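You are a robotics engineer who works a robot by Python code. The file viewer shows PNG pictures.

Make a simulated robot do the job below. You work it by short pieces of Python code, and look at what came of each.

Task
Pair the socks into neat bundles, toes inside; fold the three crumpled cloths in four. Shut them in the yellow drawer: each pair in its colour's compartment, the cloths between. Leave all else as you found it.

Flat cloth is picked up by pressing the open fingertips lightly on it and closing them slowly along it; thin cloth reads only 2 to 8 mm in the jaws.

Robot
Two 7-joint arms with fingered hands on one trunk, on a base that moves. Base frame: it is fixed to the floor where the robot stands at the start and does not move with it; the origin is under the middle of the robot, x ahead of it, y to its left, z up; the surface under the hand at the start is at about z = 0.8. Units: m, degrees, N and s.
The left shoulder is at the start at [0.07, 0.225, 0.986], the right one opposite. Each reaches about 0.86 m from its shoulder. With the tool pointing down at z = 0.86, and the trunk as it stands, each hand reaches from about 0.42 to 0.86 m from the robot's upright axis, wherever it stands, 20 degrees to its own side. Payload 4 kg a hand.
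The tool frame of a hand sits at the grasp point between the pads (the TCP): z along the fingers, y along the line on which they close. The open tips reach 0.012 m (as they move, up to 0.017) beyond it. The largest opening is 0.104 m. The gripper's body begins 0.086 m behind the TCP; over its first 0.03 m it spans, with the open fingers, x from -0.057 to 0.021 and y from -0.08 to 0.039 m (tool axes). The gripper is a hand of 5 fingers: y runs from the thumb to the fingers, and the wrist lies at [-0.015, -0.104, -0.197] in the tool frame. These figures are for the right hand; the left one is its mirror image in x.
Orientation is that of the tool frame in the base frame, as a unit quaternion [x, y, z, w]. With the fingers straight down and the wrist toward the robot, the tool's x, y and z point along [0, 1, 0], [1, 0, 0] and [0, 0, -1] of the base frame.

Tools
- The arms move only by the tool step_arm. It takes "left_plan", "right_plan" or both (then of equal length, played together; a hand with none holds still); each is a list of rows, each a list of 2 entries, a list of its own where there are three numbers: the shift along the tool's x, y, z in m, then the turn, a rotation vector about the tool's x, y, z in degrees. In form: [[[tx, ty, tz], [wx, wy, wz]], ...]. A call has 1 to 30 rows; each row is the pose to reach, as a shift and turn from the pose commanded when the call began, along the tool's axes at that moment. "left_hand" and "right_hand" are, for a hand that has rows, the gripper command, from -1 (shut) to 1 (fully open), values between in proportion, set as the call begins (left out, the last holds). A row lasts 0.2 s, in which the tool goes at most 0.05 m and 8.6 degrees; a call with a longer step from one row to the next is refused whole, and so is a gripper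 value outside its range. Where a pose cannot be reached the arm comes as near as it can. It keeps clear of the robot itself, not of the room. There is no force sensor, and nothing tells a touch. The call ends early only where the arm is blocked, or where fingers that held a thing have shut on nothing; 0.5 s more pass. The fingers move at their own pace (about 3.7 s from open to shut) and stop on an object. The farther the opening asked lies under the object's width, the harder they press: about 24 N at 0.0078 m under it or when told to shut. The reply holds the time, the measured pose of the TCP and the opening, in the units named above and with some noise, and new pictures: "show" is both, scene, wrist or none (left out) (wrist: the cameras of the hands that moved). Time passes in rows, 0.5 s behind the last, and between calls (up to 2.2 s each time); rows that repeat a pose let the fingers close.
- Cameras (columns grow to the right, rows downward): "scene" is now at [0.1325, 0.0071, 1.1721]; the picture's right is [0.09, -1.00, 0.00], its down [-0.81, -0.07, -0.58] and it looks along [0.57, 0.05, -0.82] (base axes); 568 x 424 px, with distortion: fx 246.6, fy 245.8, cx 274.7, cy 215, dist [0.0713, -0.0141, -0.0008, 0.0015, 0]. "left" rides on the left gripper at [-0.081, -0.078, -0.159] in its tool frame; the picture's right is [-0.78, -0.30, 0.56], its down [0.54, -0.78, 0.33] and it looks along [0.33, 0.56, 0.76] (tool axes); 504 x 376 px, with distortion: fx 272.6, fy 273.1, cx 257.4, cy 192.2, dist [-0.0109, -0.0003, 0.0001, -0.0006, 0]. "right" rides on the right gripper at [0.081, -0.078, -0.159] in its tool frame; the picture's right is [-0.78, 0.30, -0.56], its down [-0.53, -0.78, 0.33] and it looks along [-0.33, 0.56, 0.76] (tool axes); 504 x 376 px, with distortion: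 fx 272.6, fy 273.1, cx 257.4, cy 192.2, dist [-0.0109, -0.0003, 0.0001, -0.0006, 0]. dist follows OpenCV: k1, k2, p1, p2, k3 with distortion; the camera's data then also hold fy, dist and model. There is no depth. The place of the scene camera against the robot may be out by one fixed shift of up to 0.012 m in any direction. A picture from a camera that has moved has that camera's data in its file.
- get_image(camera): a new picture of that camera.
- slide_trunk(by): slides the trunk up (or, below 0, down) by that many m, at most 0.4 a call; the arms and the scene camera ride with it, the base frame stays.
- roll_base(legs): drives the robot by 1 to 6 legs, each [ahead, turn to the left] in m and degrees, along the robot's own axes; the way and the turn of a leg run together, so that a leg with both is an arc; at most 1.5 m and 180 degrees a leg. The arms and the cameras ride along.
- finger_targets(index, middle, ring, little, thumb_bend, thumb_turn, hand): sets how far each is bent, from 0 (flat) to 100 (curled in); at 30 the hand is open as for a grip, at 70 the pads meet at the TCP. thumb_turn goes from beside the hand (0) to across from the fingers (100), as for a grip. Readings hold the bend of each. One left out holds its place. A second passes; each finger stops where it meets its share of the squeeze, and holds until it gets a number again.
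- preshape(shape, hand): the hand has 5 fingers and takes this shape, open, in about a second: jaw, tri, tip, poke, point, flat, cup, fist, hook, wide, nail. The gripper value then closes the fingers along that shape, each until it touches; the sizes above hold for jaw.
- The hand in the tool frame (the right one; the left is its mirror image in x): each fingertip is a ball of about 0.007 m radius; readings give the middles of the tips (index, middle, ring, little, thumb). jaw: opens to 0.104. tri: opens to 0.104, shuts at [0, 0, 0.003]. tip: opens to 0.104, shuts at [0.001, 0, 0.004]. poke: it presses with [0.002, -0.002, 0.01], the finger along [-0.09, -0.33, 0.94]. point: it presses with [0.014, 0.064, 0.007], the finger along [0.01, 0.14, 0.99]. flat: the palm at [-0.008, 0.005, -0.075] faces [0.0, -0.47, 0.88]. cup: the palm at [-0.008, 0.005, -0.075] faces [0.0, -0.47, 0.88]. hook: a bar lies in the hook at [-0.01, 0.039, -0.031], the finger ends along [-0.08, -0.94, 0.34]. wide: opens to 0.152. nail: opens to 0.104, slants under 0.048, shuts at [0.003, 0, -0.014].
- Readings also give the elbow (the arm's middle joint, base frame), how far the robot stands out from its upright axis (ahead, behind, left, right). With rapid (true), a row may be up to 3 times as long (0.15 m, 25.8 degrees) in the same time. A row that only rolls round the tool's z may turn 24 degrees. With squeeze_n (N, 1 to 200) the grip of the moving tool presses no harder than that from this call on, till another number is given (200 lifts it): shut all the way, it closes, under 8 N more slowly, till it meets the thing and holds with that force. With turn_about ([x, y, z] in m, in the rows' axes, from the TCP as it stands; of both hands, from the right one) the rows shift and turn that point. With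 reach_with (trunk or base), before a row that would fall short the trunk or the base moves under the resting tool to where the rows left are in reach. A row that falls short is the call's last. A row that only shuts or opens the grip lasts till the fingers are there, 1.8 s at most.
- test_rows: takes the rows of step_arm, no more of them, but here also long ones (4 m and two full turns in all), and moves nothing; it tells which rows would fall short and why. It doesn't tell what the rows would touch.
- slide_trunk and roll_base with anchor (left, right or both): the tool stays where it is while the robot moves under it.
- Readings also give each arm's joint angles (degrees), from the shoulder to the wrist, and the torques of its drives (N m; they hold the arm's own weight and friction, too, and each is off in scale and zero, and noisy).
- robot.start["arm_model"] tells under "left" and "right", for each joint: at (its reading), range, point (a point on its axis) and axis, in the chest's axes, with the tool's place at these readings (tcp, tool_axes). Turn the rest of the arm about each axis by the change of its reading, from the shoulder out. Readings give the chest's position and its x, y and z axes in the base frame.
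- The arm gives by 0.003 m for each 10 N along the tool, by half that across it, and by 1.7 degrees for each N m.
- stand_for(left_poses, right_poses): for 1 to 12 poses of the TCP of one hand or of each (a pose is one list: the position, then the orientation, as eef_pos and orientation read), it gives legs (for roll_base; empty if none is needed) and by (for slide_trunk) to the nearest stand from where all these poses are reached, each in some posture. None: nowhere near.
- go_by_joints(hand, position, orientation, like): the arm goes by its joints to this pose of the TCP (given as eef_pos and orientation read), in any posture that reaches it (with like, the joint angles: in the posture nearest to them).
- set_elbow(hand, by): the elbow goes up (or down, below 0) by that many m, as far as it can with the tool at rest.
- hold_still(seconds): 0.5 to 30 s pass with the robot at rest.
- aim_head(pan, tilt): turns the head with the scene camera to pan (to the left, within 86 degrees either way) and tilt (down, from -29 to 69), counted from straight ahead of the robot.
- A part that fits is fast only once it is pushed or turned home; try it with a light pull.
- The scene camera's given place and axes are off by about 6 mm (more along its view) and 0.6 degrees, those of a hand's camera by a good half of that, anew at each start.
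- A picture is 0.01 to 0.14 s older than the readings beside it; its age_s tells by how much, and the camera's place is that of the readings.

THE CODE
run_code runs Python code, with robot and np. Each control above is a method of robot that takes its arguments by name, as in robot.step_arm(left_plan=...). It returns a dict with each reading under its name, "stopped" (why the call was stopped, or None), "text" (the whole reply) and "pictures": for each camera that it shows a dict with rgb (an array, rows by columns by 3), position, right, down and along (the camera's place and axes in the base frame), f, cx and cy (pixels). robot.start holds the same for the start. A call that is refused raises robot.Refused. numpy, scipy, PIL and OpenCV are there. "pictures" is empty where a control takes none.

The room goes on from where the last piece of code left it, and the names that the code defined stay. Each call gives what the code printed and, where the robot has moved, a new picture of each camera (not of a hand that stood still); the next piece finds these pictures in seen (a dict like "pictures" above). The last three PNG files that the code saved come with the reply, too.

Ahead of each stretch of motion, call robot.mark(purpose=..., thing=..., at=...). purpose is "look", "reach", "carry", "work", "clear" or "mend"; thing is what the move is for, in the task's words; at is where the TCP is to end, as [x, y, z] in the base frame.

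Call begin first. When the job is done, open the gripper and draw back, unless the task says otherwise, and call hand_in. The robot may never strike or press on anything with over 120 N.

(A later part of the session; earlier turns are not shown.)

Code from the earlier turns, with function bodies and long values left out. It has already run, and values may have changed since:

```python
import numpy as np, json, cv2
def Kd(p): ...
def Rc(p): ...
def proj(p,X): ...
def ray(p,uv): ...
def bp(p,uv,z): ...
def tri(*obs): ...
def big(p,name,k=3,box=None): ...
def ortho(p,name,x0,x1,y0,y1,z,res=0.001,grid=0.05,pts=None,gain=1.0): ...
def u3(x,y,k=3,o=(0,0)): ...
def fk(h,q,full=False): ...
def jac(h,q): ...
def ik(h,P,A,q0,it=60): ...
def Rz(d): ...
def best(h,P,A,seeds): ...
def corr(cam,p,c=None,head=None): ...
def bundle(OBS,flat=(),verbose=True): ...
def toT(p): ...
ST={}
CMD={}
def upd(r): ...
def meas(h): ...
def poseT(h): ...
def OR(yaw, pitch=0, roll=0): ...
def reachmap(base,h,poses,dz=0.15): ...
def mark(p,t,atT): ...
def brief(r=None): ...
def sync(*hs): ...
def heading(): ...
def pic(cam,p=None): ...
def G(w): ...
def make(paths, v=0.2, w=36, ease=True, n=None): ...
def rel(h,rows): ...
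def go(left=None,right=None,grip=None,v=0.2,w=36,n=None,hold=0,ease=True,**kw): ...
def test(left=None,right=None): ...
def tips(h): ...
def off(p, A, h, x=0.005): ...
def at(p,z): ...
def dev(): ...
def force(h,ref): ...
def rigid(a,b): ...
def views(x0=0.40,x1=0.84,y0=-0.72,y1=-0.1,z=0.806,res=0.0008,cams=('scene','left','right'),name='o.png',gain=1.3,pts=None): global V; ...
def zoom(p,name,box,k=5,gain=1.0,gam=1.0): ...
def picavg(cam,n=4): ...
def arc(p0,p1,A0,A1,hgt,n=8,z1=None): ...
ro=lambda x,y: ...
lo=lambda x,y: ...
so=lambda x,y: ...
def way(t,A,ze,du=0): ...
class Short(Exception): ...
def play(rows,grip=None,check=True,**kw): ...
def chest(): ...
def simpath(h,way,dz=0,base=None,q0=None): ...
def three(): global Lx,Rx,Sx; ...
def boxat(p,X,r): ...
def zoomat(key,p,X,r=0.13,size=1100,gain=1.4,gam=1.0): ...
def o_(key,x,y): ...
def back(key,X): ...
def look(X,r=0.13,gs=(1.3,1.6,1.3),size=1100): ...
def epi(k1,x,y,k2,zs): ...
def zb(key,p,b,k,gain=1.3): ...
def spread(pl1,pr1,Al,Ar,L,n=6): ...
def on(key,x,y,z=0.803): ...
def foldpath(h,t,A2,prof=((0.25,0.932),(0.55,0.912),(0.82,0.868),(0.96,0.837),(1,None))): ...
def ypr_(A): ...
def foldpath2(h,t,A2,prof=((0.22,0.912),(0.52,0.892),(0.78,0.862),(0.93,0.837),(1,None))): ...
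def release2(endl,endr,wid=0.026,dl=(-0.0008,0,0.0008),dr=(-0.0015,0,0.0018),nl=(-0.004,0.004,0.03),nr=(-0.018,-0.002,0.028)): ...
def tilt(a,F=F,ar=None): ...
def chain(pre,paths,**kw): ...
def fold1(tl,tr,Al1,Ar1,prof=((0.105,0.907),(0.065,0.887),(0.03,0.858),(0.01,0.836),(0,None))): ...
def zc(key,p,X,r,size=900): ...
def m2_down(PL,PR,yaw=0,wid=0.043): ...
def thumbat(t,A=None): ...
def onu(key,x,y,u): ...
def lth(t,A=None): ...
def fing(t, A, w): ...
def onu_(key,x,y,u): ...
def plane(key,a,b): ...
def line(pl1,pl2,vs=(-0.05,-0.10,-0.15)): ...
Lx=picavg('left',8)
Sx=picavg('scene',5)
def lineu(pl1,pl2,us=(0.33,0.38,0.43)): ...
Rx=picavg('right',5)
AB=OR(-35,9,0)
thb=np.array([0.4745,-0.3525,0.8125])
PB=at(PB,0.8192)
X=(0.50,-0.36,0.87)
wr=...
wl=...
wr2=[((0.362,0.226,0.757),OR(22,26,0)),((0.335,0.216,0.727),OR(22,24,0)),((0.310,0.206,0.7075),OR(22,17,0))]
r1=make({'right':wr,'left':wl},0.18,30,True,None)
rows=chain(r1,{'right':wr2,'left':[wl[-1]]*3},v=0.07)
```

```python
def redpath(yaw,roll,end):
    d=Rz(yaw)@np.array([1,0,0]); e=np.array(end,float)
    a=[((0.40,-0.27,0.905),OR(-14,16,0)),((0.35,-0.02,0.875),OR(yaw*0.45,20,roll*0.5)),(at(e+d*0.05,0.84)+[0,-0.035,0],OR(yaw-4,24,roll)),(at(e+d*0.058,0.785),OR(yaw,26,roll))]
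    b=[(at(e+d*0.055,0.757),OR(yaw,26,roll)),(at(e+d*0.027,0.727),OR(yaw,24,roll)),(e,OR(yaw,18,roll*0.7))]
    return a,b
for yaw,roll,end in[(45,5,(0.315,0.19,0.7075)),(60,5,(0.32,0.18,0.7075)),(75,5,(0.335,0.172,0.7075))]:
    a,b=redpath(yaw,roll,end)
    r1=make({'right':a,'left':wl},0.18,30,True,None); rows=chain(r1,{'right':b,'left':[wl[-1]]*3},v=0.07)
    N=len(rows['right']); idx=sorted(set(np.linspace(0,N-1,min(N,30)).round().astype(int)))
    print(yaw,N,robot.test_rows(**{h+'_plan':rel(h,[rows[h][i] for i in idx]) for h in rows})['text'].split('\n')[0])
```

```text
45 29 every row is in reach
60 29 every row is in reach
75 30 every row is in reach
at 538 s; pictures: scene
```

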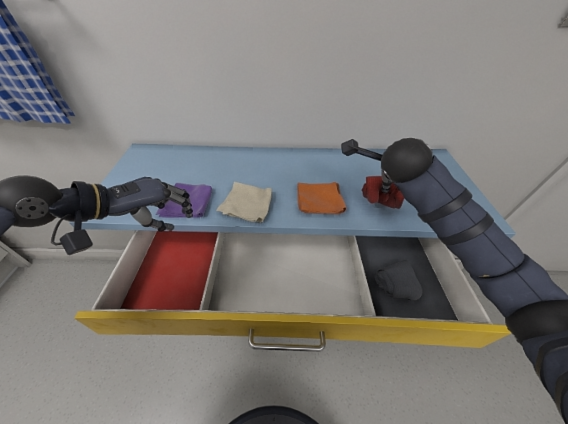

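```python
a,b=redpath(55,5,(0.305,0.185,0.7075))
r1=make({'right':a,'left':wl},0.18,30,True,None); rows=chain(r1,{'right':b,'left':[wl[-1]]*3},v=0.07)
mark('carry','red socks',b[-1][0])
play(rows)
brief()
three(); X=(0.325,0.21,0.71)
zoomat('r',Rx,X,0.09,1000,1.8); zoomat('s',Sx,X,0.13,900,1.6); zoomat('l',Lx,X,0.1,900,1.8)
```

```text
left [0.3252 0.4203 0.9197] ypr [-54.7  12.   -0.1] w 0.0298 q [57, 82, -55, 74, 132, -73, -73]
right [0.3059 0.1853 0.7068] ypr [55.2 18.2  3.3] w 0.0029 q [53, -3, -91, 75, 18, -35, 49]
t 544.4 stopped None
at 545 s; pictures: scene, right, left, r.png, s.png, l.png
```

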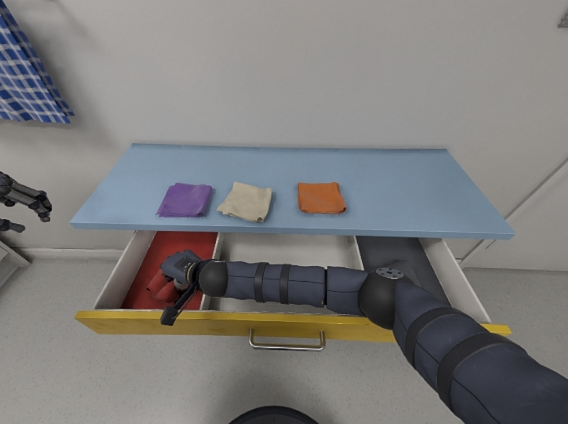

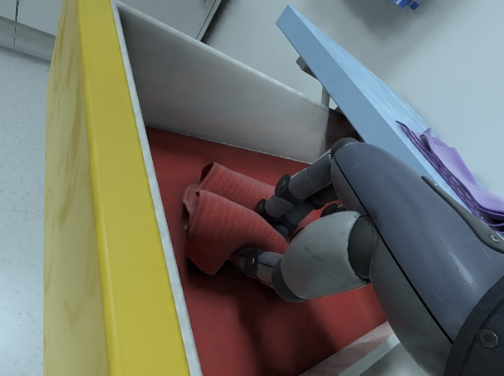

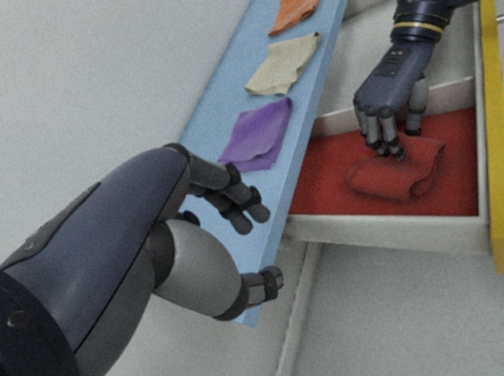

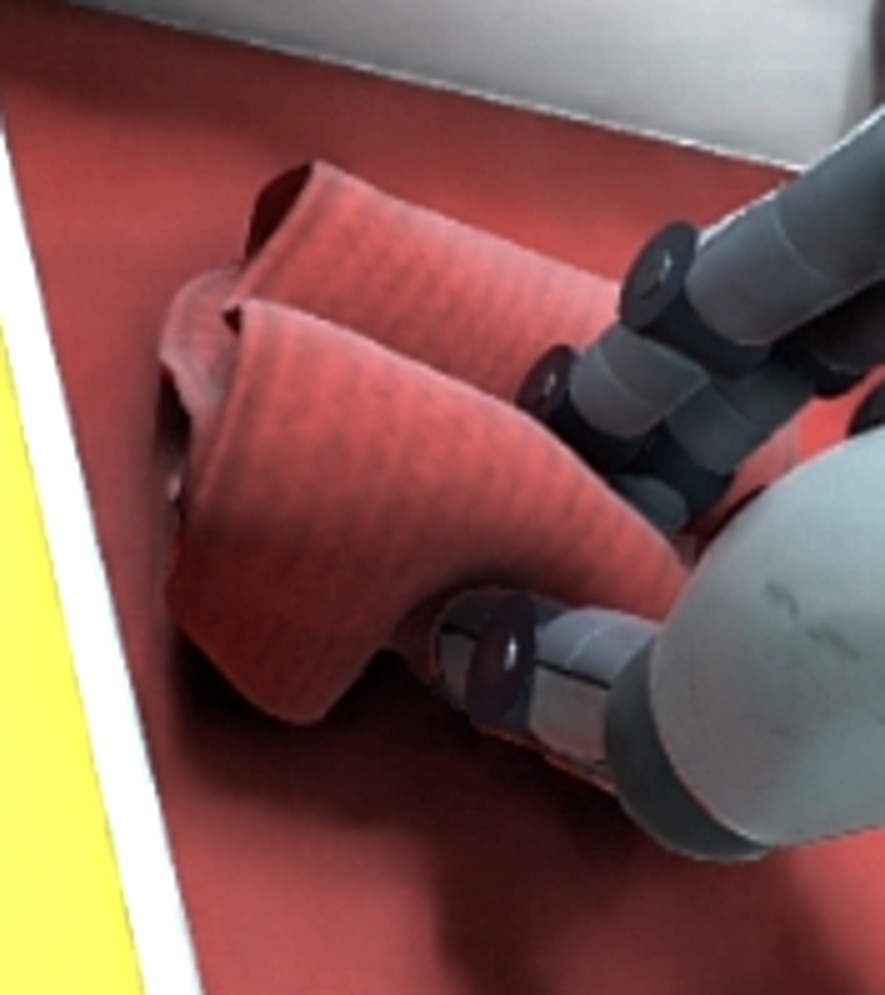

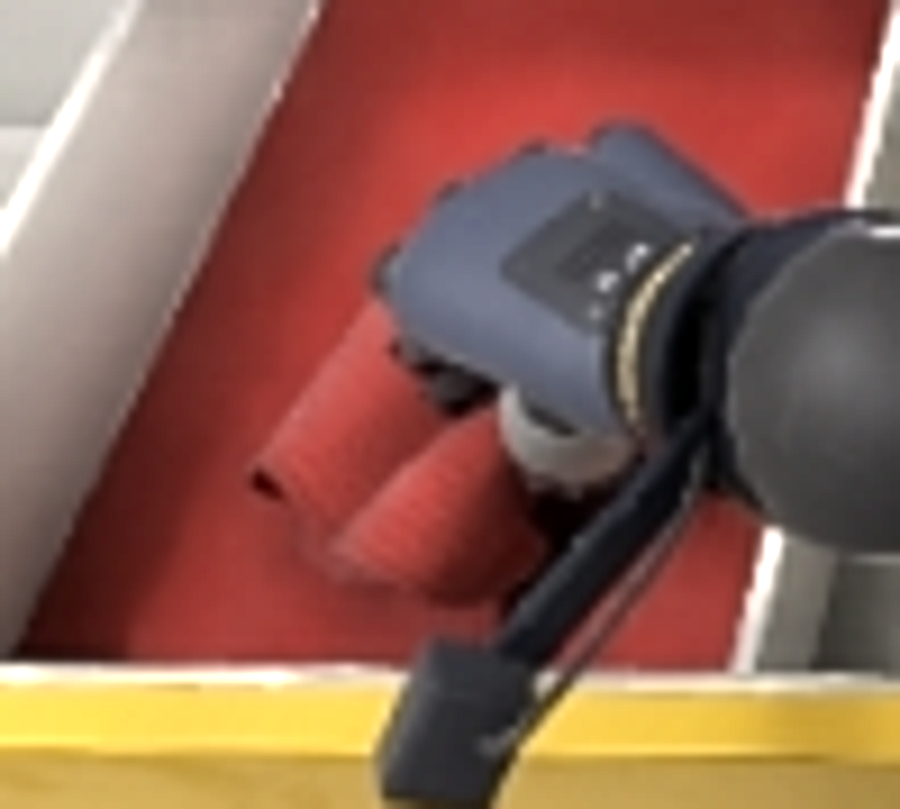

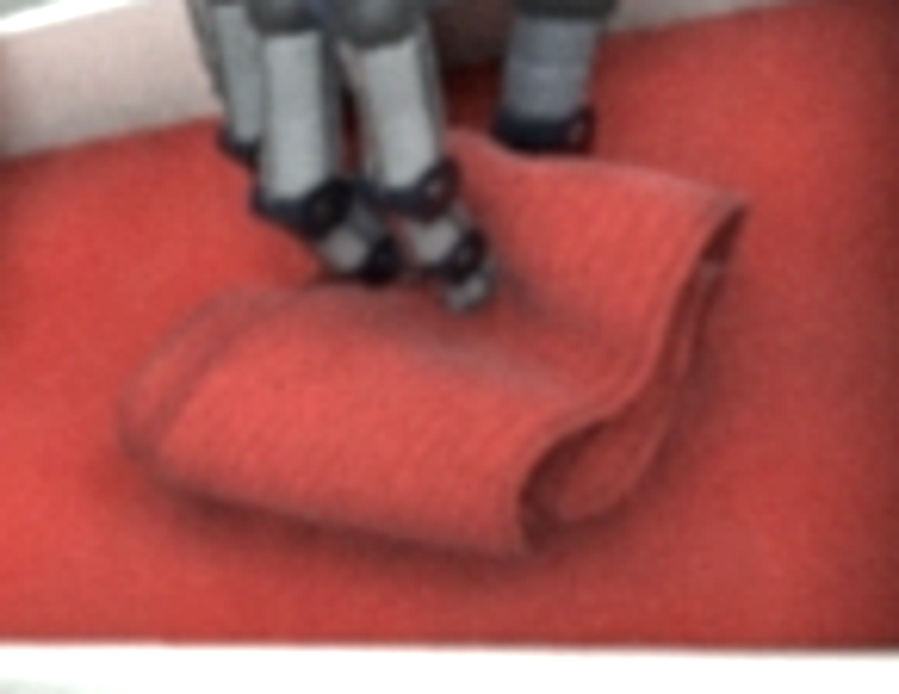

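```python
p0,A0=CMD['right']; d=Rz(55)@np.array([1,0,0])
pre={'right':[(p0+(-0.0005*d+[0,0,0.0012])*k,A0) for k in range(1,9)]}
rows=chain(pre,{'right':[(p0-0.004*d+[0,0,0.05],OR(55,17,3)),((0.325,0.12,0.835),OR(42,24,5))]},v=0.12)
mark('clear','red socks',(0.325,0.12,0.835))
play(rows,{'right':0.055})
brief()
three(); X=(0.325,0.21,0.70)
zoomat('r',Rx,X,0.09,1000,1.8); zoomat('s',Sx,X,0.11,900,1.6); zoomat('l',Lx,X,0.09,900,1.8)
```

```text
left [0.3252 0.4202 0.9196] ypr [-54.7  12.   -0.1] w 0.0298 q [57, 82, -55, 74, 132, -73, -73]
right [0.3252 0.1196 0.8349] ypr [41.9 24.1  5. ] w 0.055 q [56, 8, -81, 102, 12, -56, 59]
t 547.9 stopped None
at 548 s; pictures: scene, right, r.png, s.png, l.png
```

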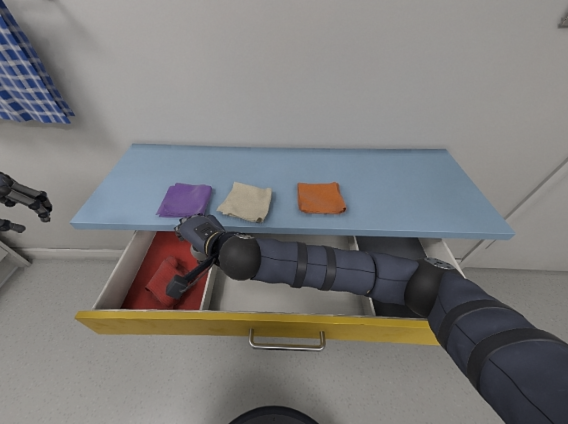

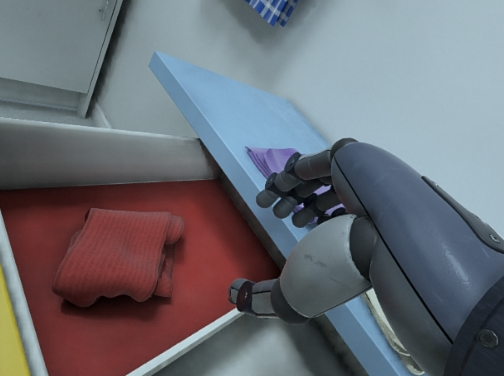

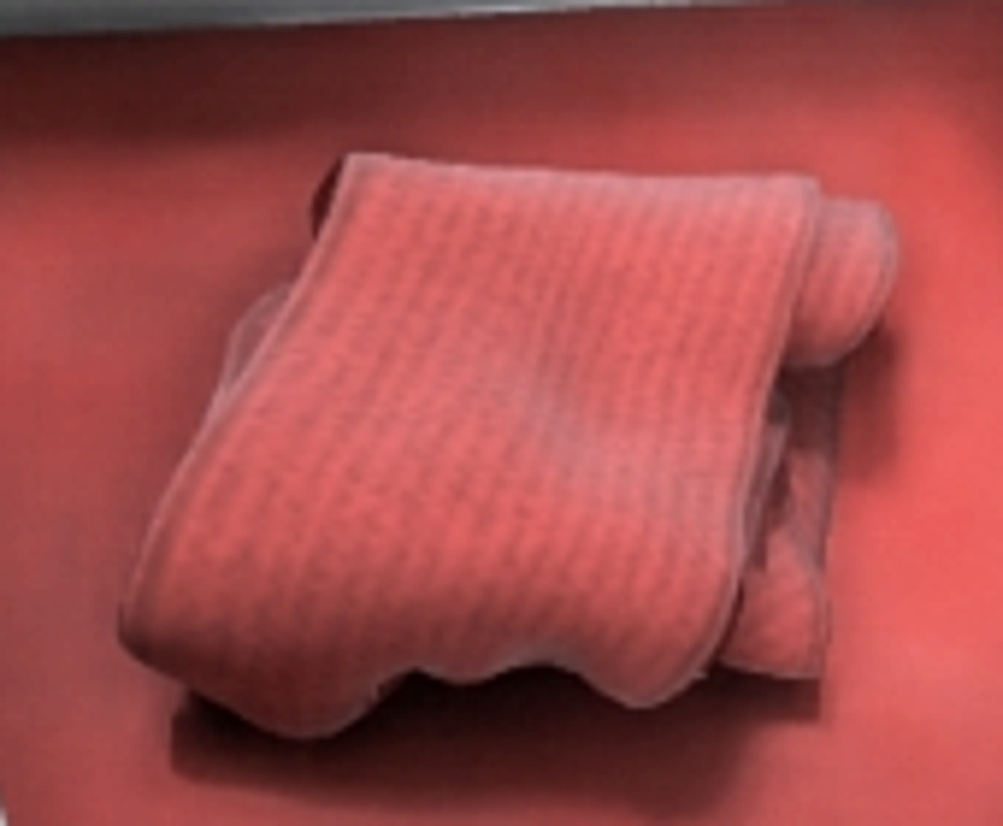

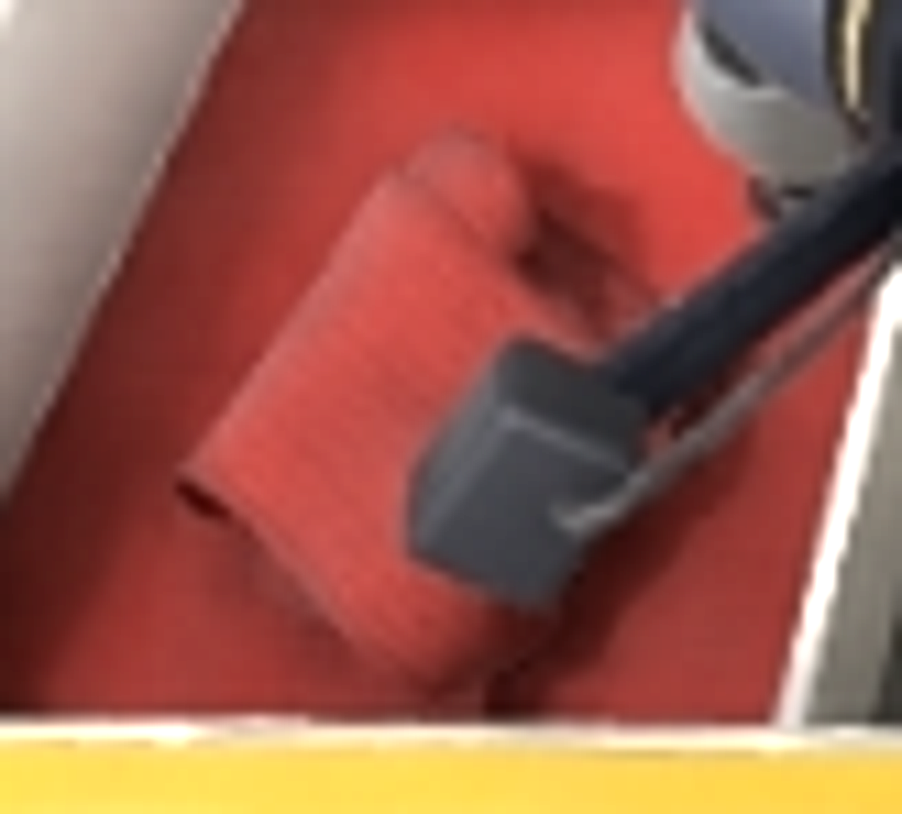

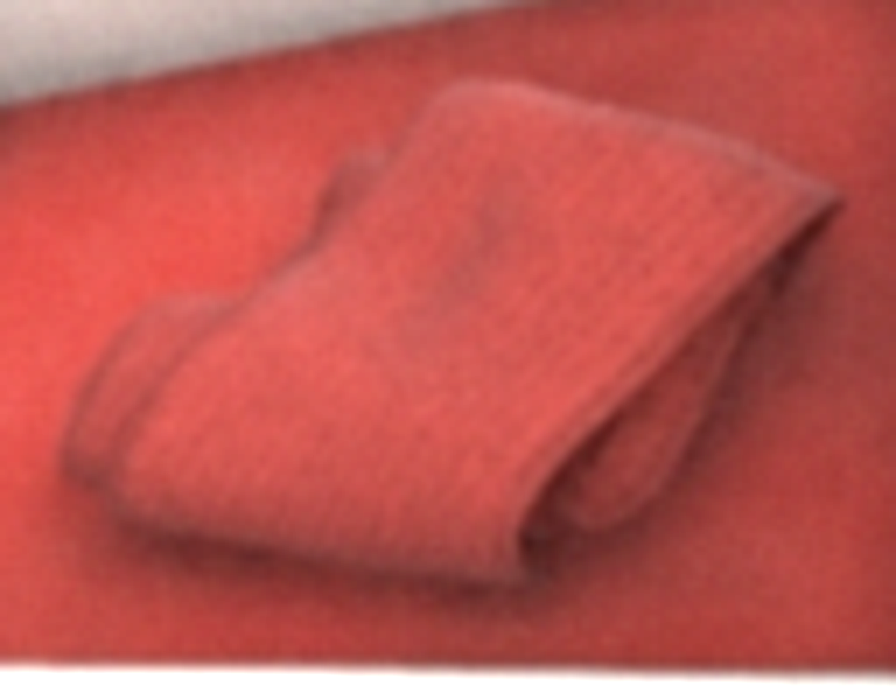

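```python
print('red top',tri(o_('l',843,200),o_('r',120,630)),tri(o_('l',470,78),o_('r',680,640)),tri(o_('r',345,155),o_('s',185,470)))
views(0.40,0.63,-0.30,0.30,0.807,0.0006,cams=('scene','left'))
```

```text
red top (array([0.2441, 0.1905, 0.6985]), [0.0004, 0.0004]) (array([0.309 , 0.1561, 0.7115]), [0.002, 0.002]) (array([0.2961, 0.2661, 0.7004]), [0.0007, 0.0007])
at 548 s; pictures: o.png
```

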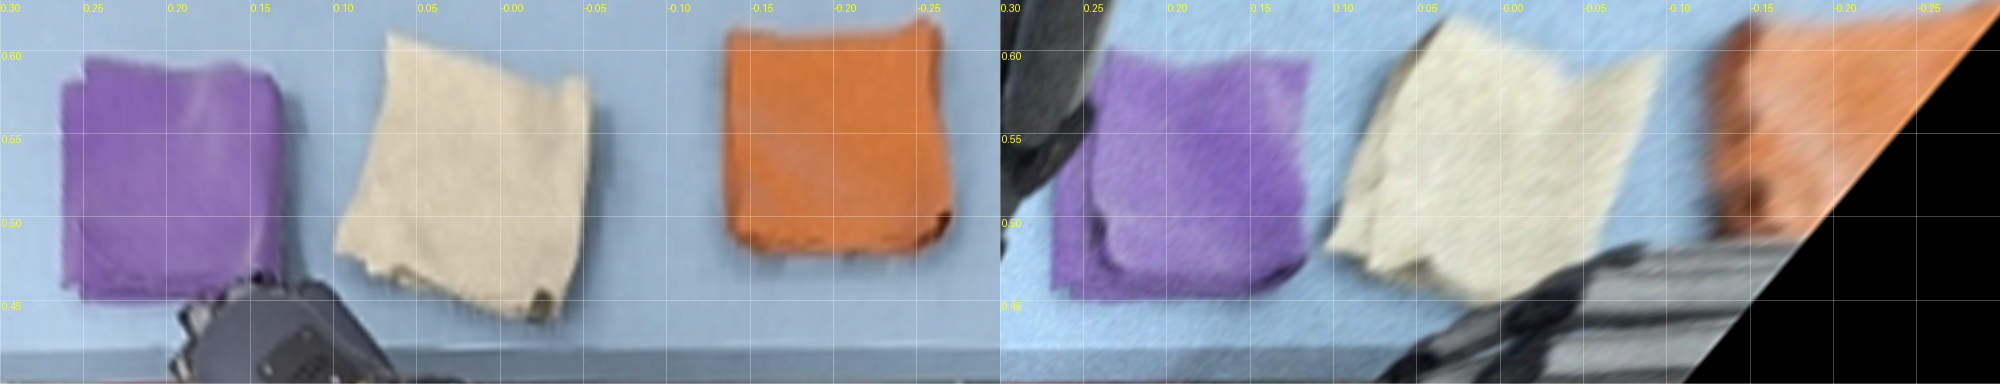

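```python
YW=28; WS=0.055
def AO(h,pitch,roll=0,yaw=YW,dy=0):
    s=1 if h=='right' else -1
    return OR(s*yaw+dy,pitch,s*roll)
def tr_approach(F,zf=0.812,dy=0):
    return {h:[fing(at(F[h],0.852)+[-0.018,(0.006 if h=='left' else -0.006),0],AO(h,4,0,dy=dy),WS),fing(at(F[h],0.83),AO(h,0,0,dy=dy),WS),fing(at(F[h],zf),AO(h,0,0,dy=dy),WS)] for h in F}
def tr_drag(F,E,zf=0.812,dy=0,fs=(0.40,0.72,1),ps=(5,28,50)):
    return {h:[fing(at(np.array(F[h])+(np.array(E[h])-F[h])*f,zf),AO(h,p_,0,dy=dy*(1-f)),WS) for f,p_ in zip(fs,ps)] for h in F}
def tr_close(E,zf=0.812):
    out={}
    for h in E:
        out[h]=[]
        for k in range(1,12):
            wk=max(0.001,WS-0.0056*(k+0.7)); f=min(1,k/7)
            out[h].append(fing(at(E[h],zf+0.003*f)+[-0.0075*f,0,0],AO(h,50),wk))
    return out
def pp(h,u,vc_,z,span,pitch,roll=0):
    A=AO(h,pitch,roll); s=1 if h=='left' else -1
    return (np.array([u,vc_+s*span/2,z])-A[:,2]*0.0035,A)
def tr_lift(vc_,span): return {h:[pp(h,0.405,vc_,0.85,span,45,2),pp(h,0.382,vc_,0.90,span,34,6)] for h in('left','right')}
def tr_carry(v0,v1,span,zs):
    return {h:[pp(h,0.376,v0+(v1-v0)*0.45,0.885,span,34,7),pp(h,0.385,v1,zs+0.15,span,35,8),pp(h,0.393,v1,zs+0.118,span,35,8)] for h in('left','right')}
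def tr_lay(v1,span,zs,u0=0.393):
    return {h:[pp(h,u0+du,v1,zs+dz,span,p_,r_) for du,dz,p_,r_ in[(-0.024,0.088,32,8),(-0.055,0.057,25,9),(-0.081,0.03,17,10),(-0.088,0.021,14,10)]] for h in('left','right')}
F={'left':np.array([0.503,0.2255,0]),'right':np.array([0.503,0.147,0])}
E={'left':np.array([0.4265,0.2255,0]),'right':np.array([0.4265,0.147,0])}
span=0.083; v0=0.186; v1=-0.012
allw={h:tr_approach(F)[h]+tr_drag(F,E)[h]+tr_close(E)[h][-1:]+tr_lift(v0,span)[h]+tr_carry(v0,v1,span,0.678)[h]+tr_lay(v1,span,0.678)[h] for h in F}
test(left=[((0.39,0.31,0.89),OR(-38,8,0))]+allw['left'],right=[((0.39,0.115,0.875),OR(33,10,2))]+allw['right'])
print([ (p+A[:,2]*0.0035).round(4) for p,A in (tr_close(E)['left'][-1],tr_close(E)['right'][-1])])
```

```text
every row is in reach
left fingertips at the last pose, as now bent (base frame): [[0.308, 0.089, 0.705], [0.312, 0.106, 0.702], [0.278, 0.142, 0.749], [0.279, 0.154, 0.753], [0.267, 0.108, 0.693]]
right fingertips at the last pose, as now bent (base frame): [[0.33, 0.049, 0.707], [0.343, 0.037, 0.704], [0.354, 0.024, 0.705], [0.365, 0.012, 0.715], [0.284, -0.001, 0.69]]
[array([0.4147, 0.2278, 0.81  ]), array([0.4147, 0.1447, 0.81  ])]
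at 548 s; pictures: scene
```

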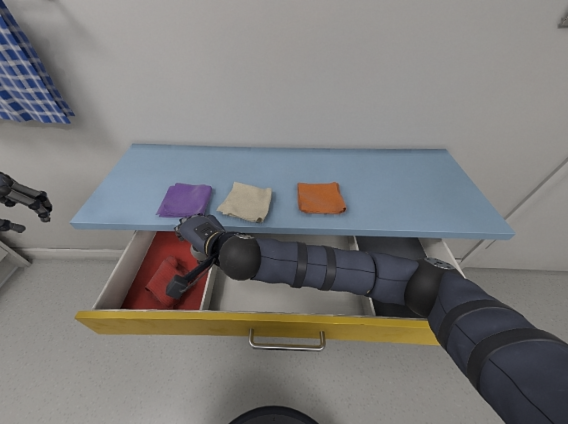

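```python
mark('reach','purple cloth',(0.405,0.136,0.787))
upd(robot.preshape(shape='tri',hand='right'))
ap=tr_approach(F)
ap['left']=[((0.39,0.31,0.89),OR(-38,8,0))]+ap['left']; ap['right']=[((0.39,0.112,0.875),OR(33,10,2))]+ap['right']
r1=make(ap,0.14,30,True,None); print(len(r1['left']))
rows=chain(r1,tr_drag(F,E),v=0.05,w=26); print(len(rows['left']))
play(rows,{'left':WS,'right':WS})
brief(); print(tips('left').round(4)[[0,1,4]],tips('right').round(4)[[0,1,4]])
three(); X=(0.41,0.186,0.795)
zoomat('l',Lx,X,0.09,1000,1.6); zoomat('r',Rx,X,0.09,1000,1.8); zoomat('s',Sx,(0.44,0.186,0.80),0.12,900,1.5)
```

```text
11
24
left [0.405  0.2378 0.7881] ypr [-27.7  49.7  -0.1] w 0.0547 q [-3, 42, -4, 94, 129, -24, -88]
right [0.4051 0.1356 0.7876] ypr [28.  50.3 -0.1] w 0.0547 q [53, -1, -97, 78, -40, -58, 103]
t 554.7 stopped None
[[0.4234 0.2179 0.8125]
 [0.4318 0.2335 0.8114]
 [0.3876 0.248  0.7594]] [[0.4231 0.1555 0.8122]
 [0.4312 0.1394 0.8124]
 [0.3872 0.1265 0.7588]]
at 555 s; pictures: scene, right, left, l.png, r.png, s.png
```

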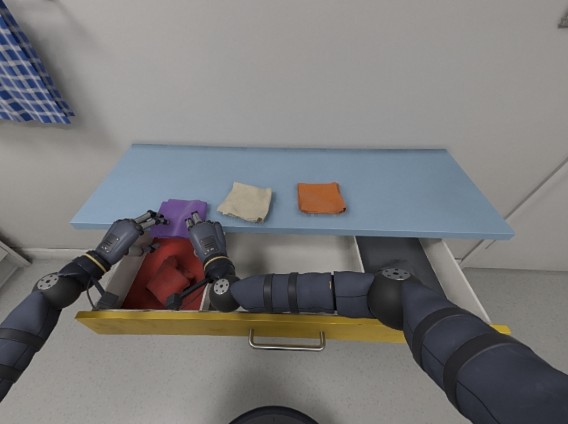

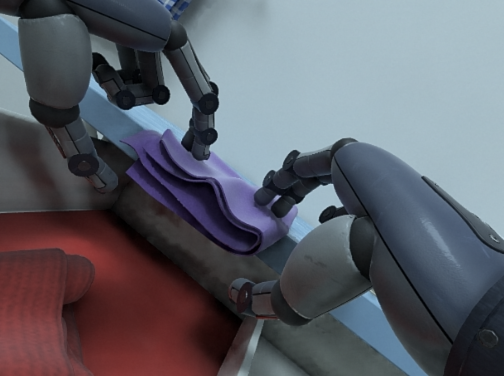

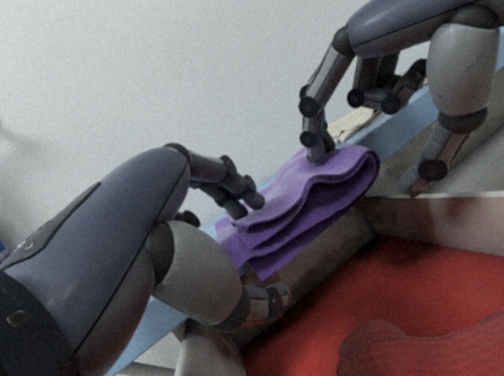

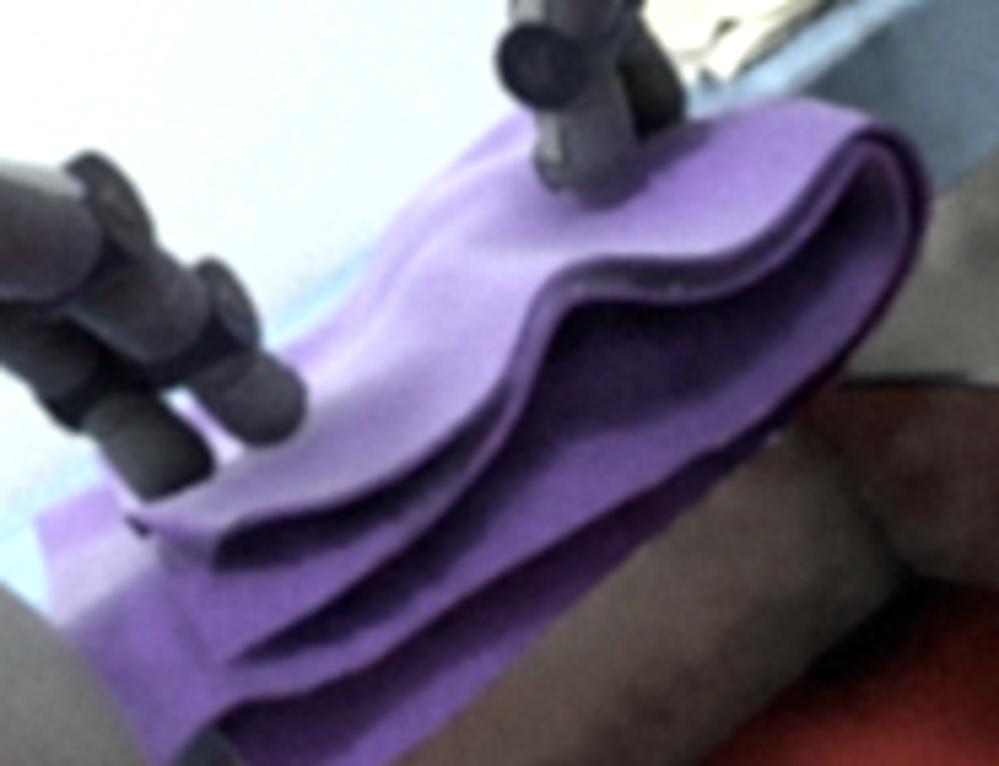

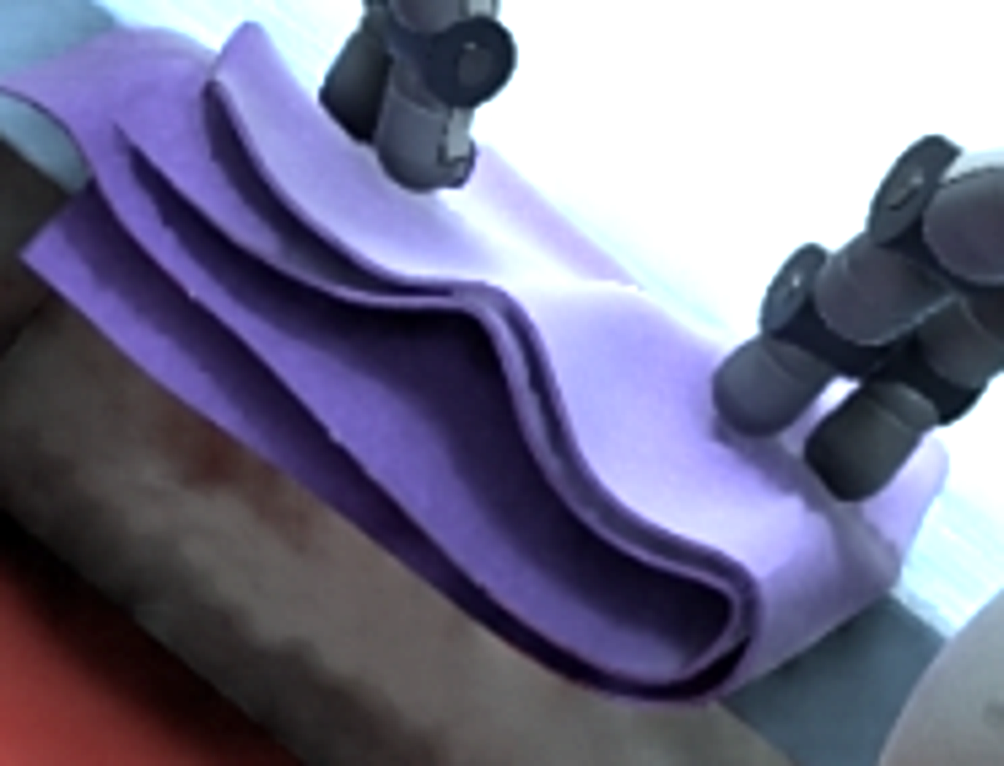

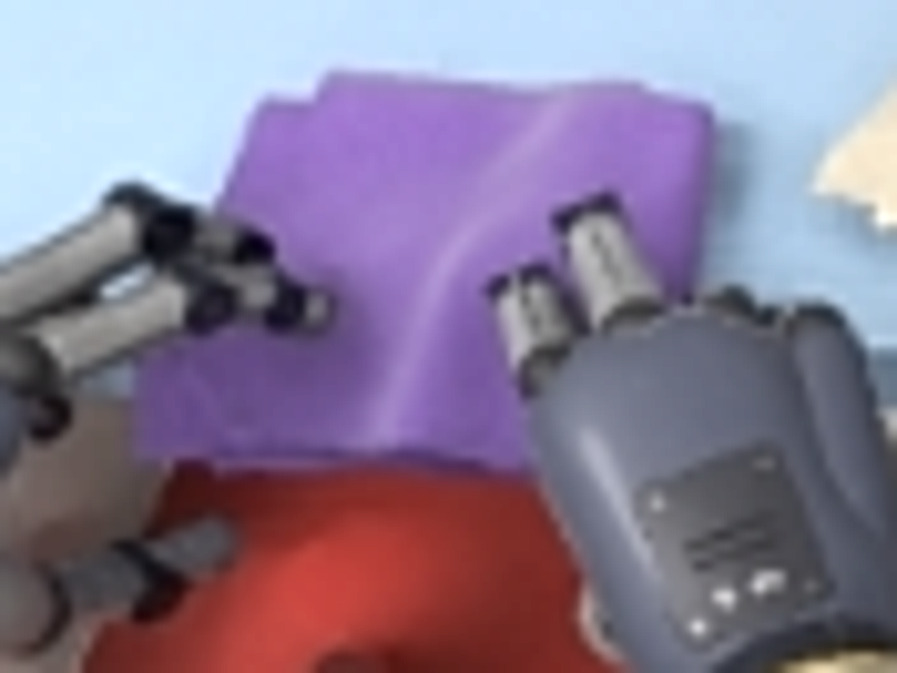

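```python
zb('l',Lx,(200,130,400,330),5,1.6); zb('r',Rx,(100,110,310,320),5,1.8)
```

```text
at 555 s; pictures: l.png, r.png
```

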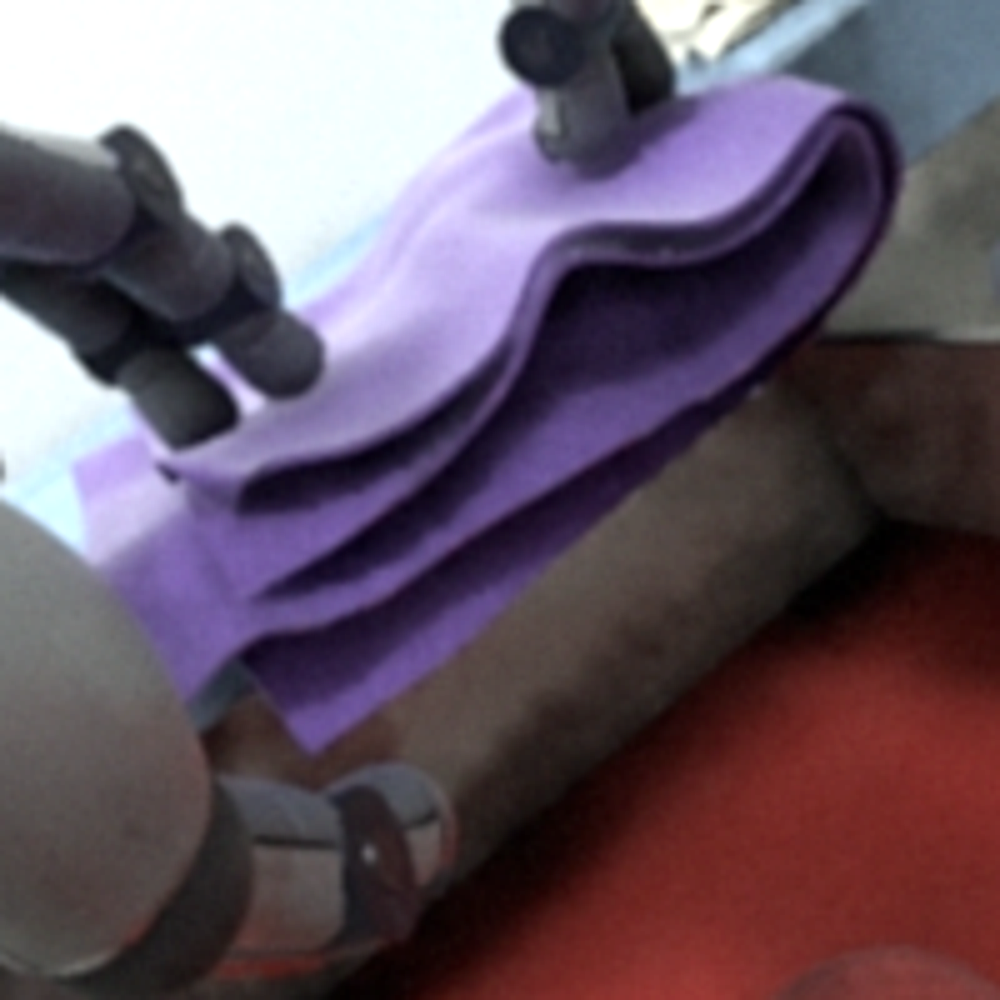

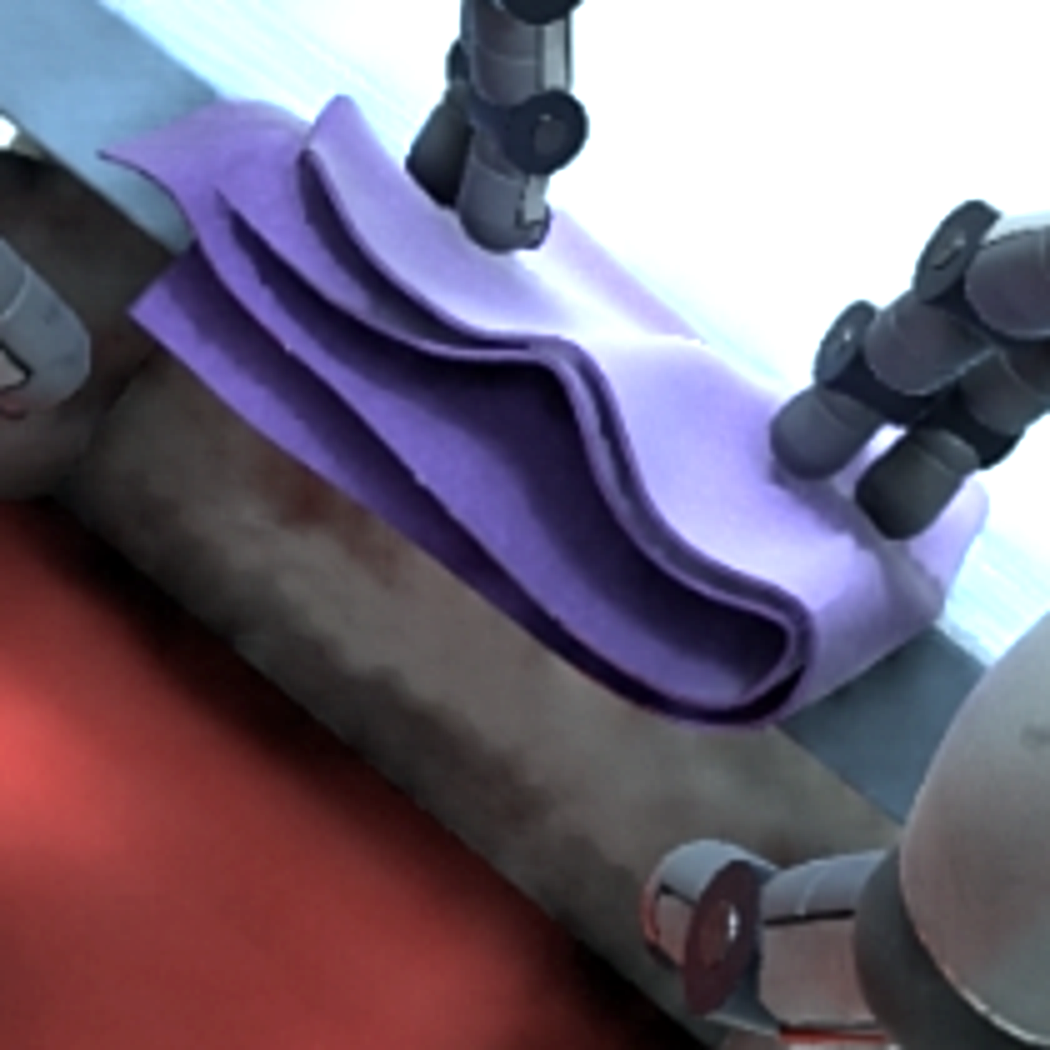

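```python
print('L4 corner',tri(o_('l',315,752),o_('r',130,313)))
print('L2 corner',tri(o_('l',243,603),o_('r',215,190)))
print('L1 corner',tri(o_('l',238,510),o_('r',298,160)))
print('ridge',tri(o_('l',560,235),o_('r',570,338)))
print('loop bottom',tri(o_('l',865,270),o_('r',740,722)))
for pt in[(200,380),(280,450),(600,680)]:
    print(pt); epi('r',*pt,'l',[0.765,0.772,0.78,0.788])
```

```text
L4 corner (array([0.4094, 0.2505, 0.766 ]), [0.001, 0.001])
L2 corner (array([0.4029, 0.2461, 0.791 ]), [0.001, 0.001])
L1 corner (array([0.405 , 0.239 , 0.8017]), [0.0013, 0.0013])
ridge (array([0.3893, 0.183 , 0.8071]), [0.001, 0.001])
loop bottom (array([0.4143, 0.1359, 0.7714]), [0.0032, 0.0032])
(200, 380)
[0.412 0.235 0.765] [('l', [394.0, 681.0])]
[0.39  0.224 0.772] [('l', [471.0, 621.0])]
[0.365 0.21  0.78 ] [('l', [584.0, 534.0])]
[0.341 0.196 0.788] [('l', [735.0, 417.0])]
(280, 450)
[0.409 0.217 0.765] [('l', [496.0, 606.0])]
[0.388 0.207 0.772] [('l', [572.0, 547.0])]
[0.364 0.196 0.78 ] [('l', [683.0, 461.0])]
[0.339 0.184 0.788] [('l', [831.0, 346.0])]
(600, 680)
[0.419 0.157 0.765] [('l', [762.0, 365.0])]
[0.397 0.154 0.772] [('l', [829.0, 313.0])]
[0.371 0.15  0.78 ] [('l', [926.0, 238.0])]
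[0.346 0.146 0.788] [('l', [1056.0, 138.0])]
at 555 s; pictures: none, as the robot has not moved
```

```python
E={'left':np.array([0.4265,0.2275,0]),'right':np.array([0.4265,0.146,0])}
def pair(E,uf,zf,pitch,wd): return {h:fing((uf,E[h][1],zf),AO(h,pitch),wd) for h in E}
def seq(*ps): return {h:[p[h] for p in ps] for h in ps[0]}
mark('mend','purple cloth',(0.425,0.136,0.79))
play(seq(*[pair(E,u_,0.812,50,WS) for u_ in (0.431,0.4395,0.4465)]))
three(); X=(0.41,0.186,0.795)
zb('l',Lx,(200,130,400,330),5,1.6); zb('r',Rx,(100,110,310,320),5,1.8)
brief(); print(tips('left').round(4)[[0,1,4]],tips('right').round(4)[[0,1,4]])
```

```text
left [0.4247 0.2397 0.788 ] ypr [-28.2  50.2   0.2] w 0.055 q [2, 40, -5, 90, 128, -26, -88]
right [0.4257 0.1347 0.7882] ypr [27.9 50.2 -0. ] w 0.0547 q [54, -1, -96, 74, -40, -55, 104]
t 556.3 stopped None
[[0.4427 0.2197 0.8126]
 [0.4512 0.2354 0.8116]
 [0.4076 0.2499 0.7591]] [[0.4438 0.1546 0.8127]
 [0.4519 0.1385 0.8129]
 [0.4077 0.1256 0.7595]]
at 557 s; pictures: scene, right, left, l.png, r.png
```

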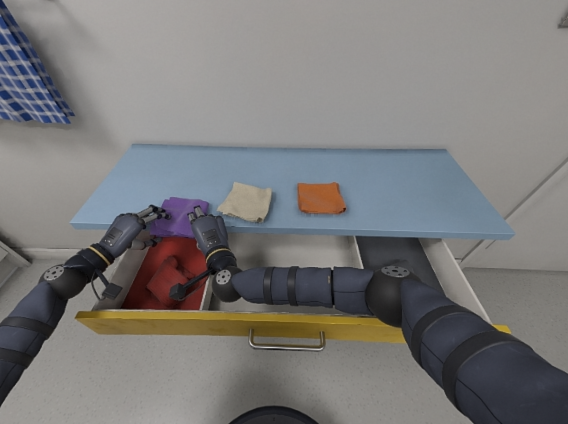

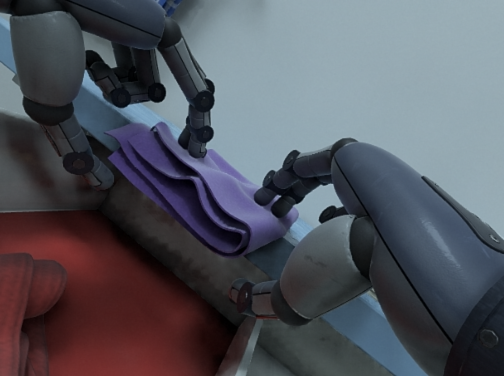

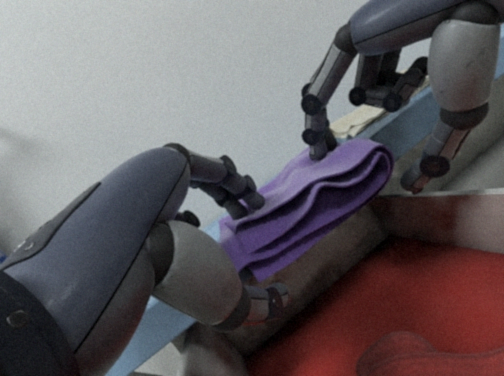

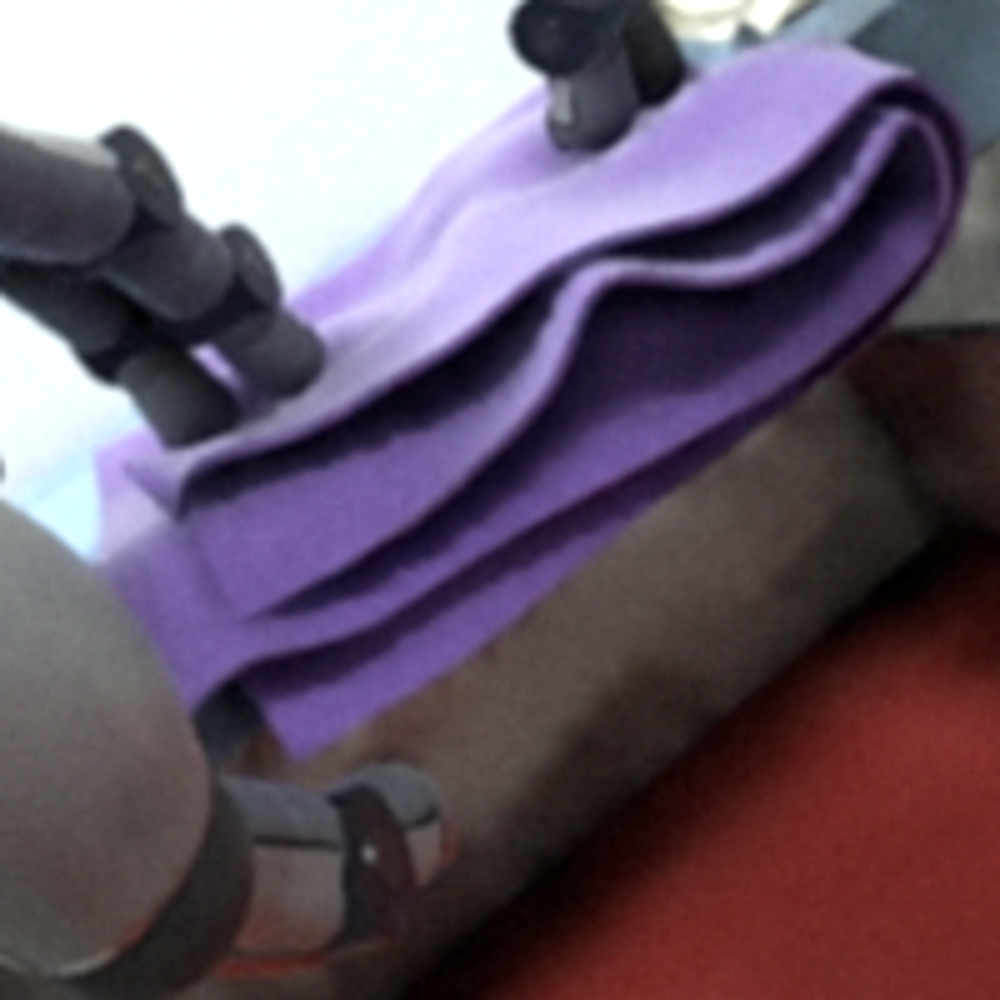

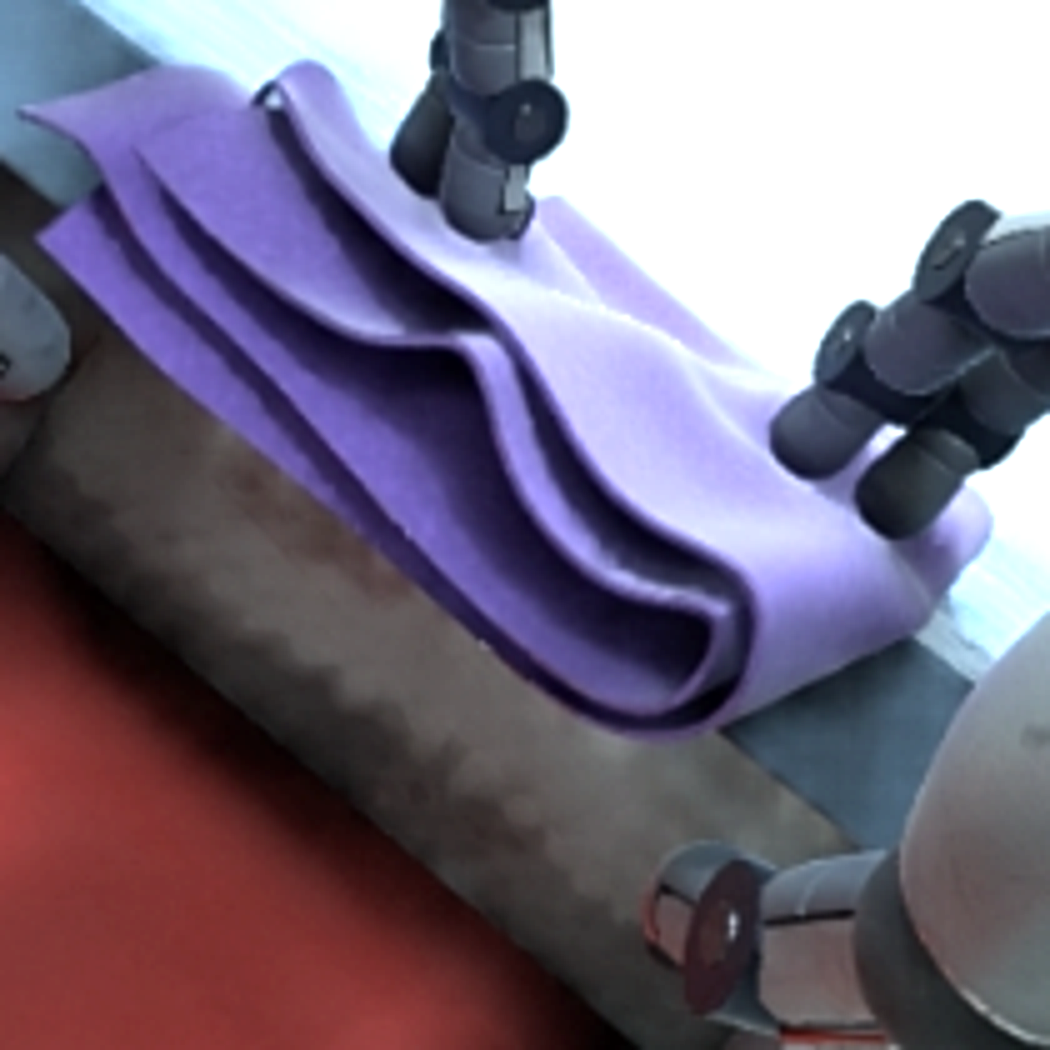

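```python
print('L4 corner',tri(o_('l',298,760),o_('r',36,240)))
print('L2 corner',tri(o_('l',243,620),o_('r',133,150)))
print('L1 corner',tri(o_('l',178,520),o_('r',252,103)))
print('ridge L2',tri(o_('l',600,268),o_('r',470,338)))
print('loop top',tri(o_('l',905,75),o_('r',745,580)))
print('loop bottom',tri(o_('l',930,260),o_('r',680,742)))
for pt in[(120,340),(200,410),(560,700),(630,735)]:
    print(pt); epi('r',*pt,'l',[0.768,0.774,0.78])
zoomat('s',Sx,(0.44,0.186,0.80),0.12,900,1.5)
for h in('left','right'):
    print(h,ST[h+'_bend'])
```

```text
L4 corner (array([0.4092, 0.2549, 0.7728]), [0.0008, 0.0008])
L2 corner (array([0.4089, 0.2499, 0.7917]), [0.0008, 0.0008])
L1 corner (array([0.4247, 0.249 , 0.8051]), [0.001, 0.001])
ridge L2 (array([0.3962, 0.1883, 0.8018]), [0.0007, 0.0007])
loop top (array([0.391 , 0.1422, 0.7991]), [0.0014, 0.0014])
loop bottom (array([0.4159, 0.139 , 0.7708]), [0.0021, 0.0021])
(120, 340)
[0.415 0.239 0.768] [('l', [401.0, 696.0])]
[0.398 0.228 0.774] [('l', [477.0, 634.0])]
[0.38  0.217 0.78 ] [('l', [568.0, 560.0])]
(200, 410)
[0.413 0.222 0.768] [('l', [504.0, 618.0])]
[0.396 0.212 0.774] [('l', [578.0, 558.0])]
[0.379 0.203 0.78 ] [('l', [668.0, 485.0])]
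(560, 700)
[0.413 0.155 0.768] [('l', [861.0, 329.0])]
[0.396 0.152 0.774] [('l', [927.0, 275.0])]
[0.379 0.149 0.78 ] [('l', [1006.0, 210.0])]
(630, 735)
[0.42  0.145 0.768] [('l', [882.0, 291.0])]
[0.402 0.144 0.774] [('l', [945.0, 240.0])]
[0.384 0.142 0.78 ] [('l', [1021.0, 178.0])]
left [49.0, 49.0, 95.0, 96.0, 49.0, 100.0]
right [49.0, 49.0, 95.0, 96.0, 49.0, 100.0]
at 557 s; pictures: s.png
```

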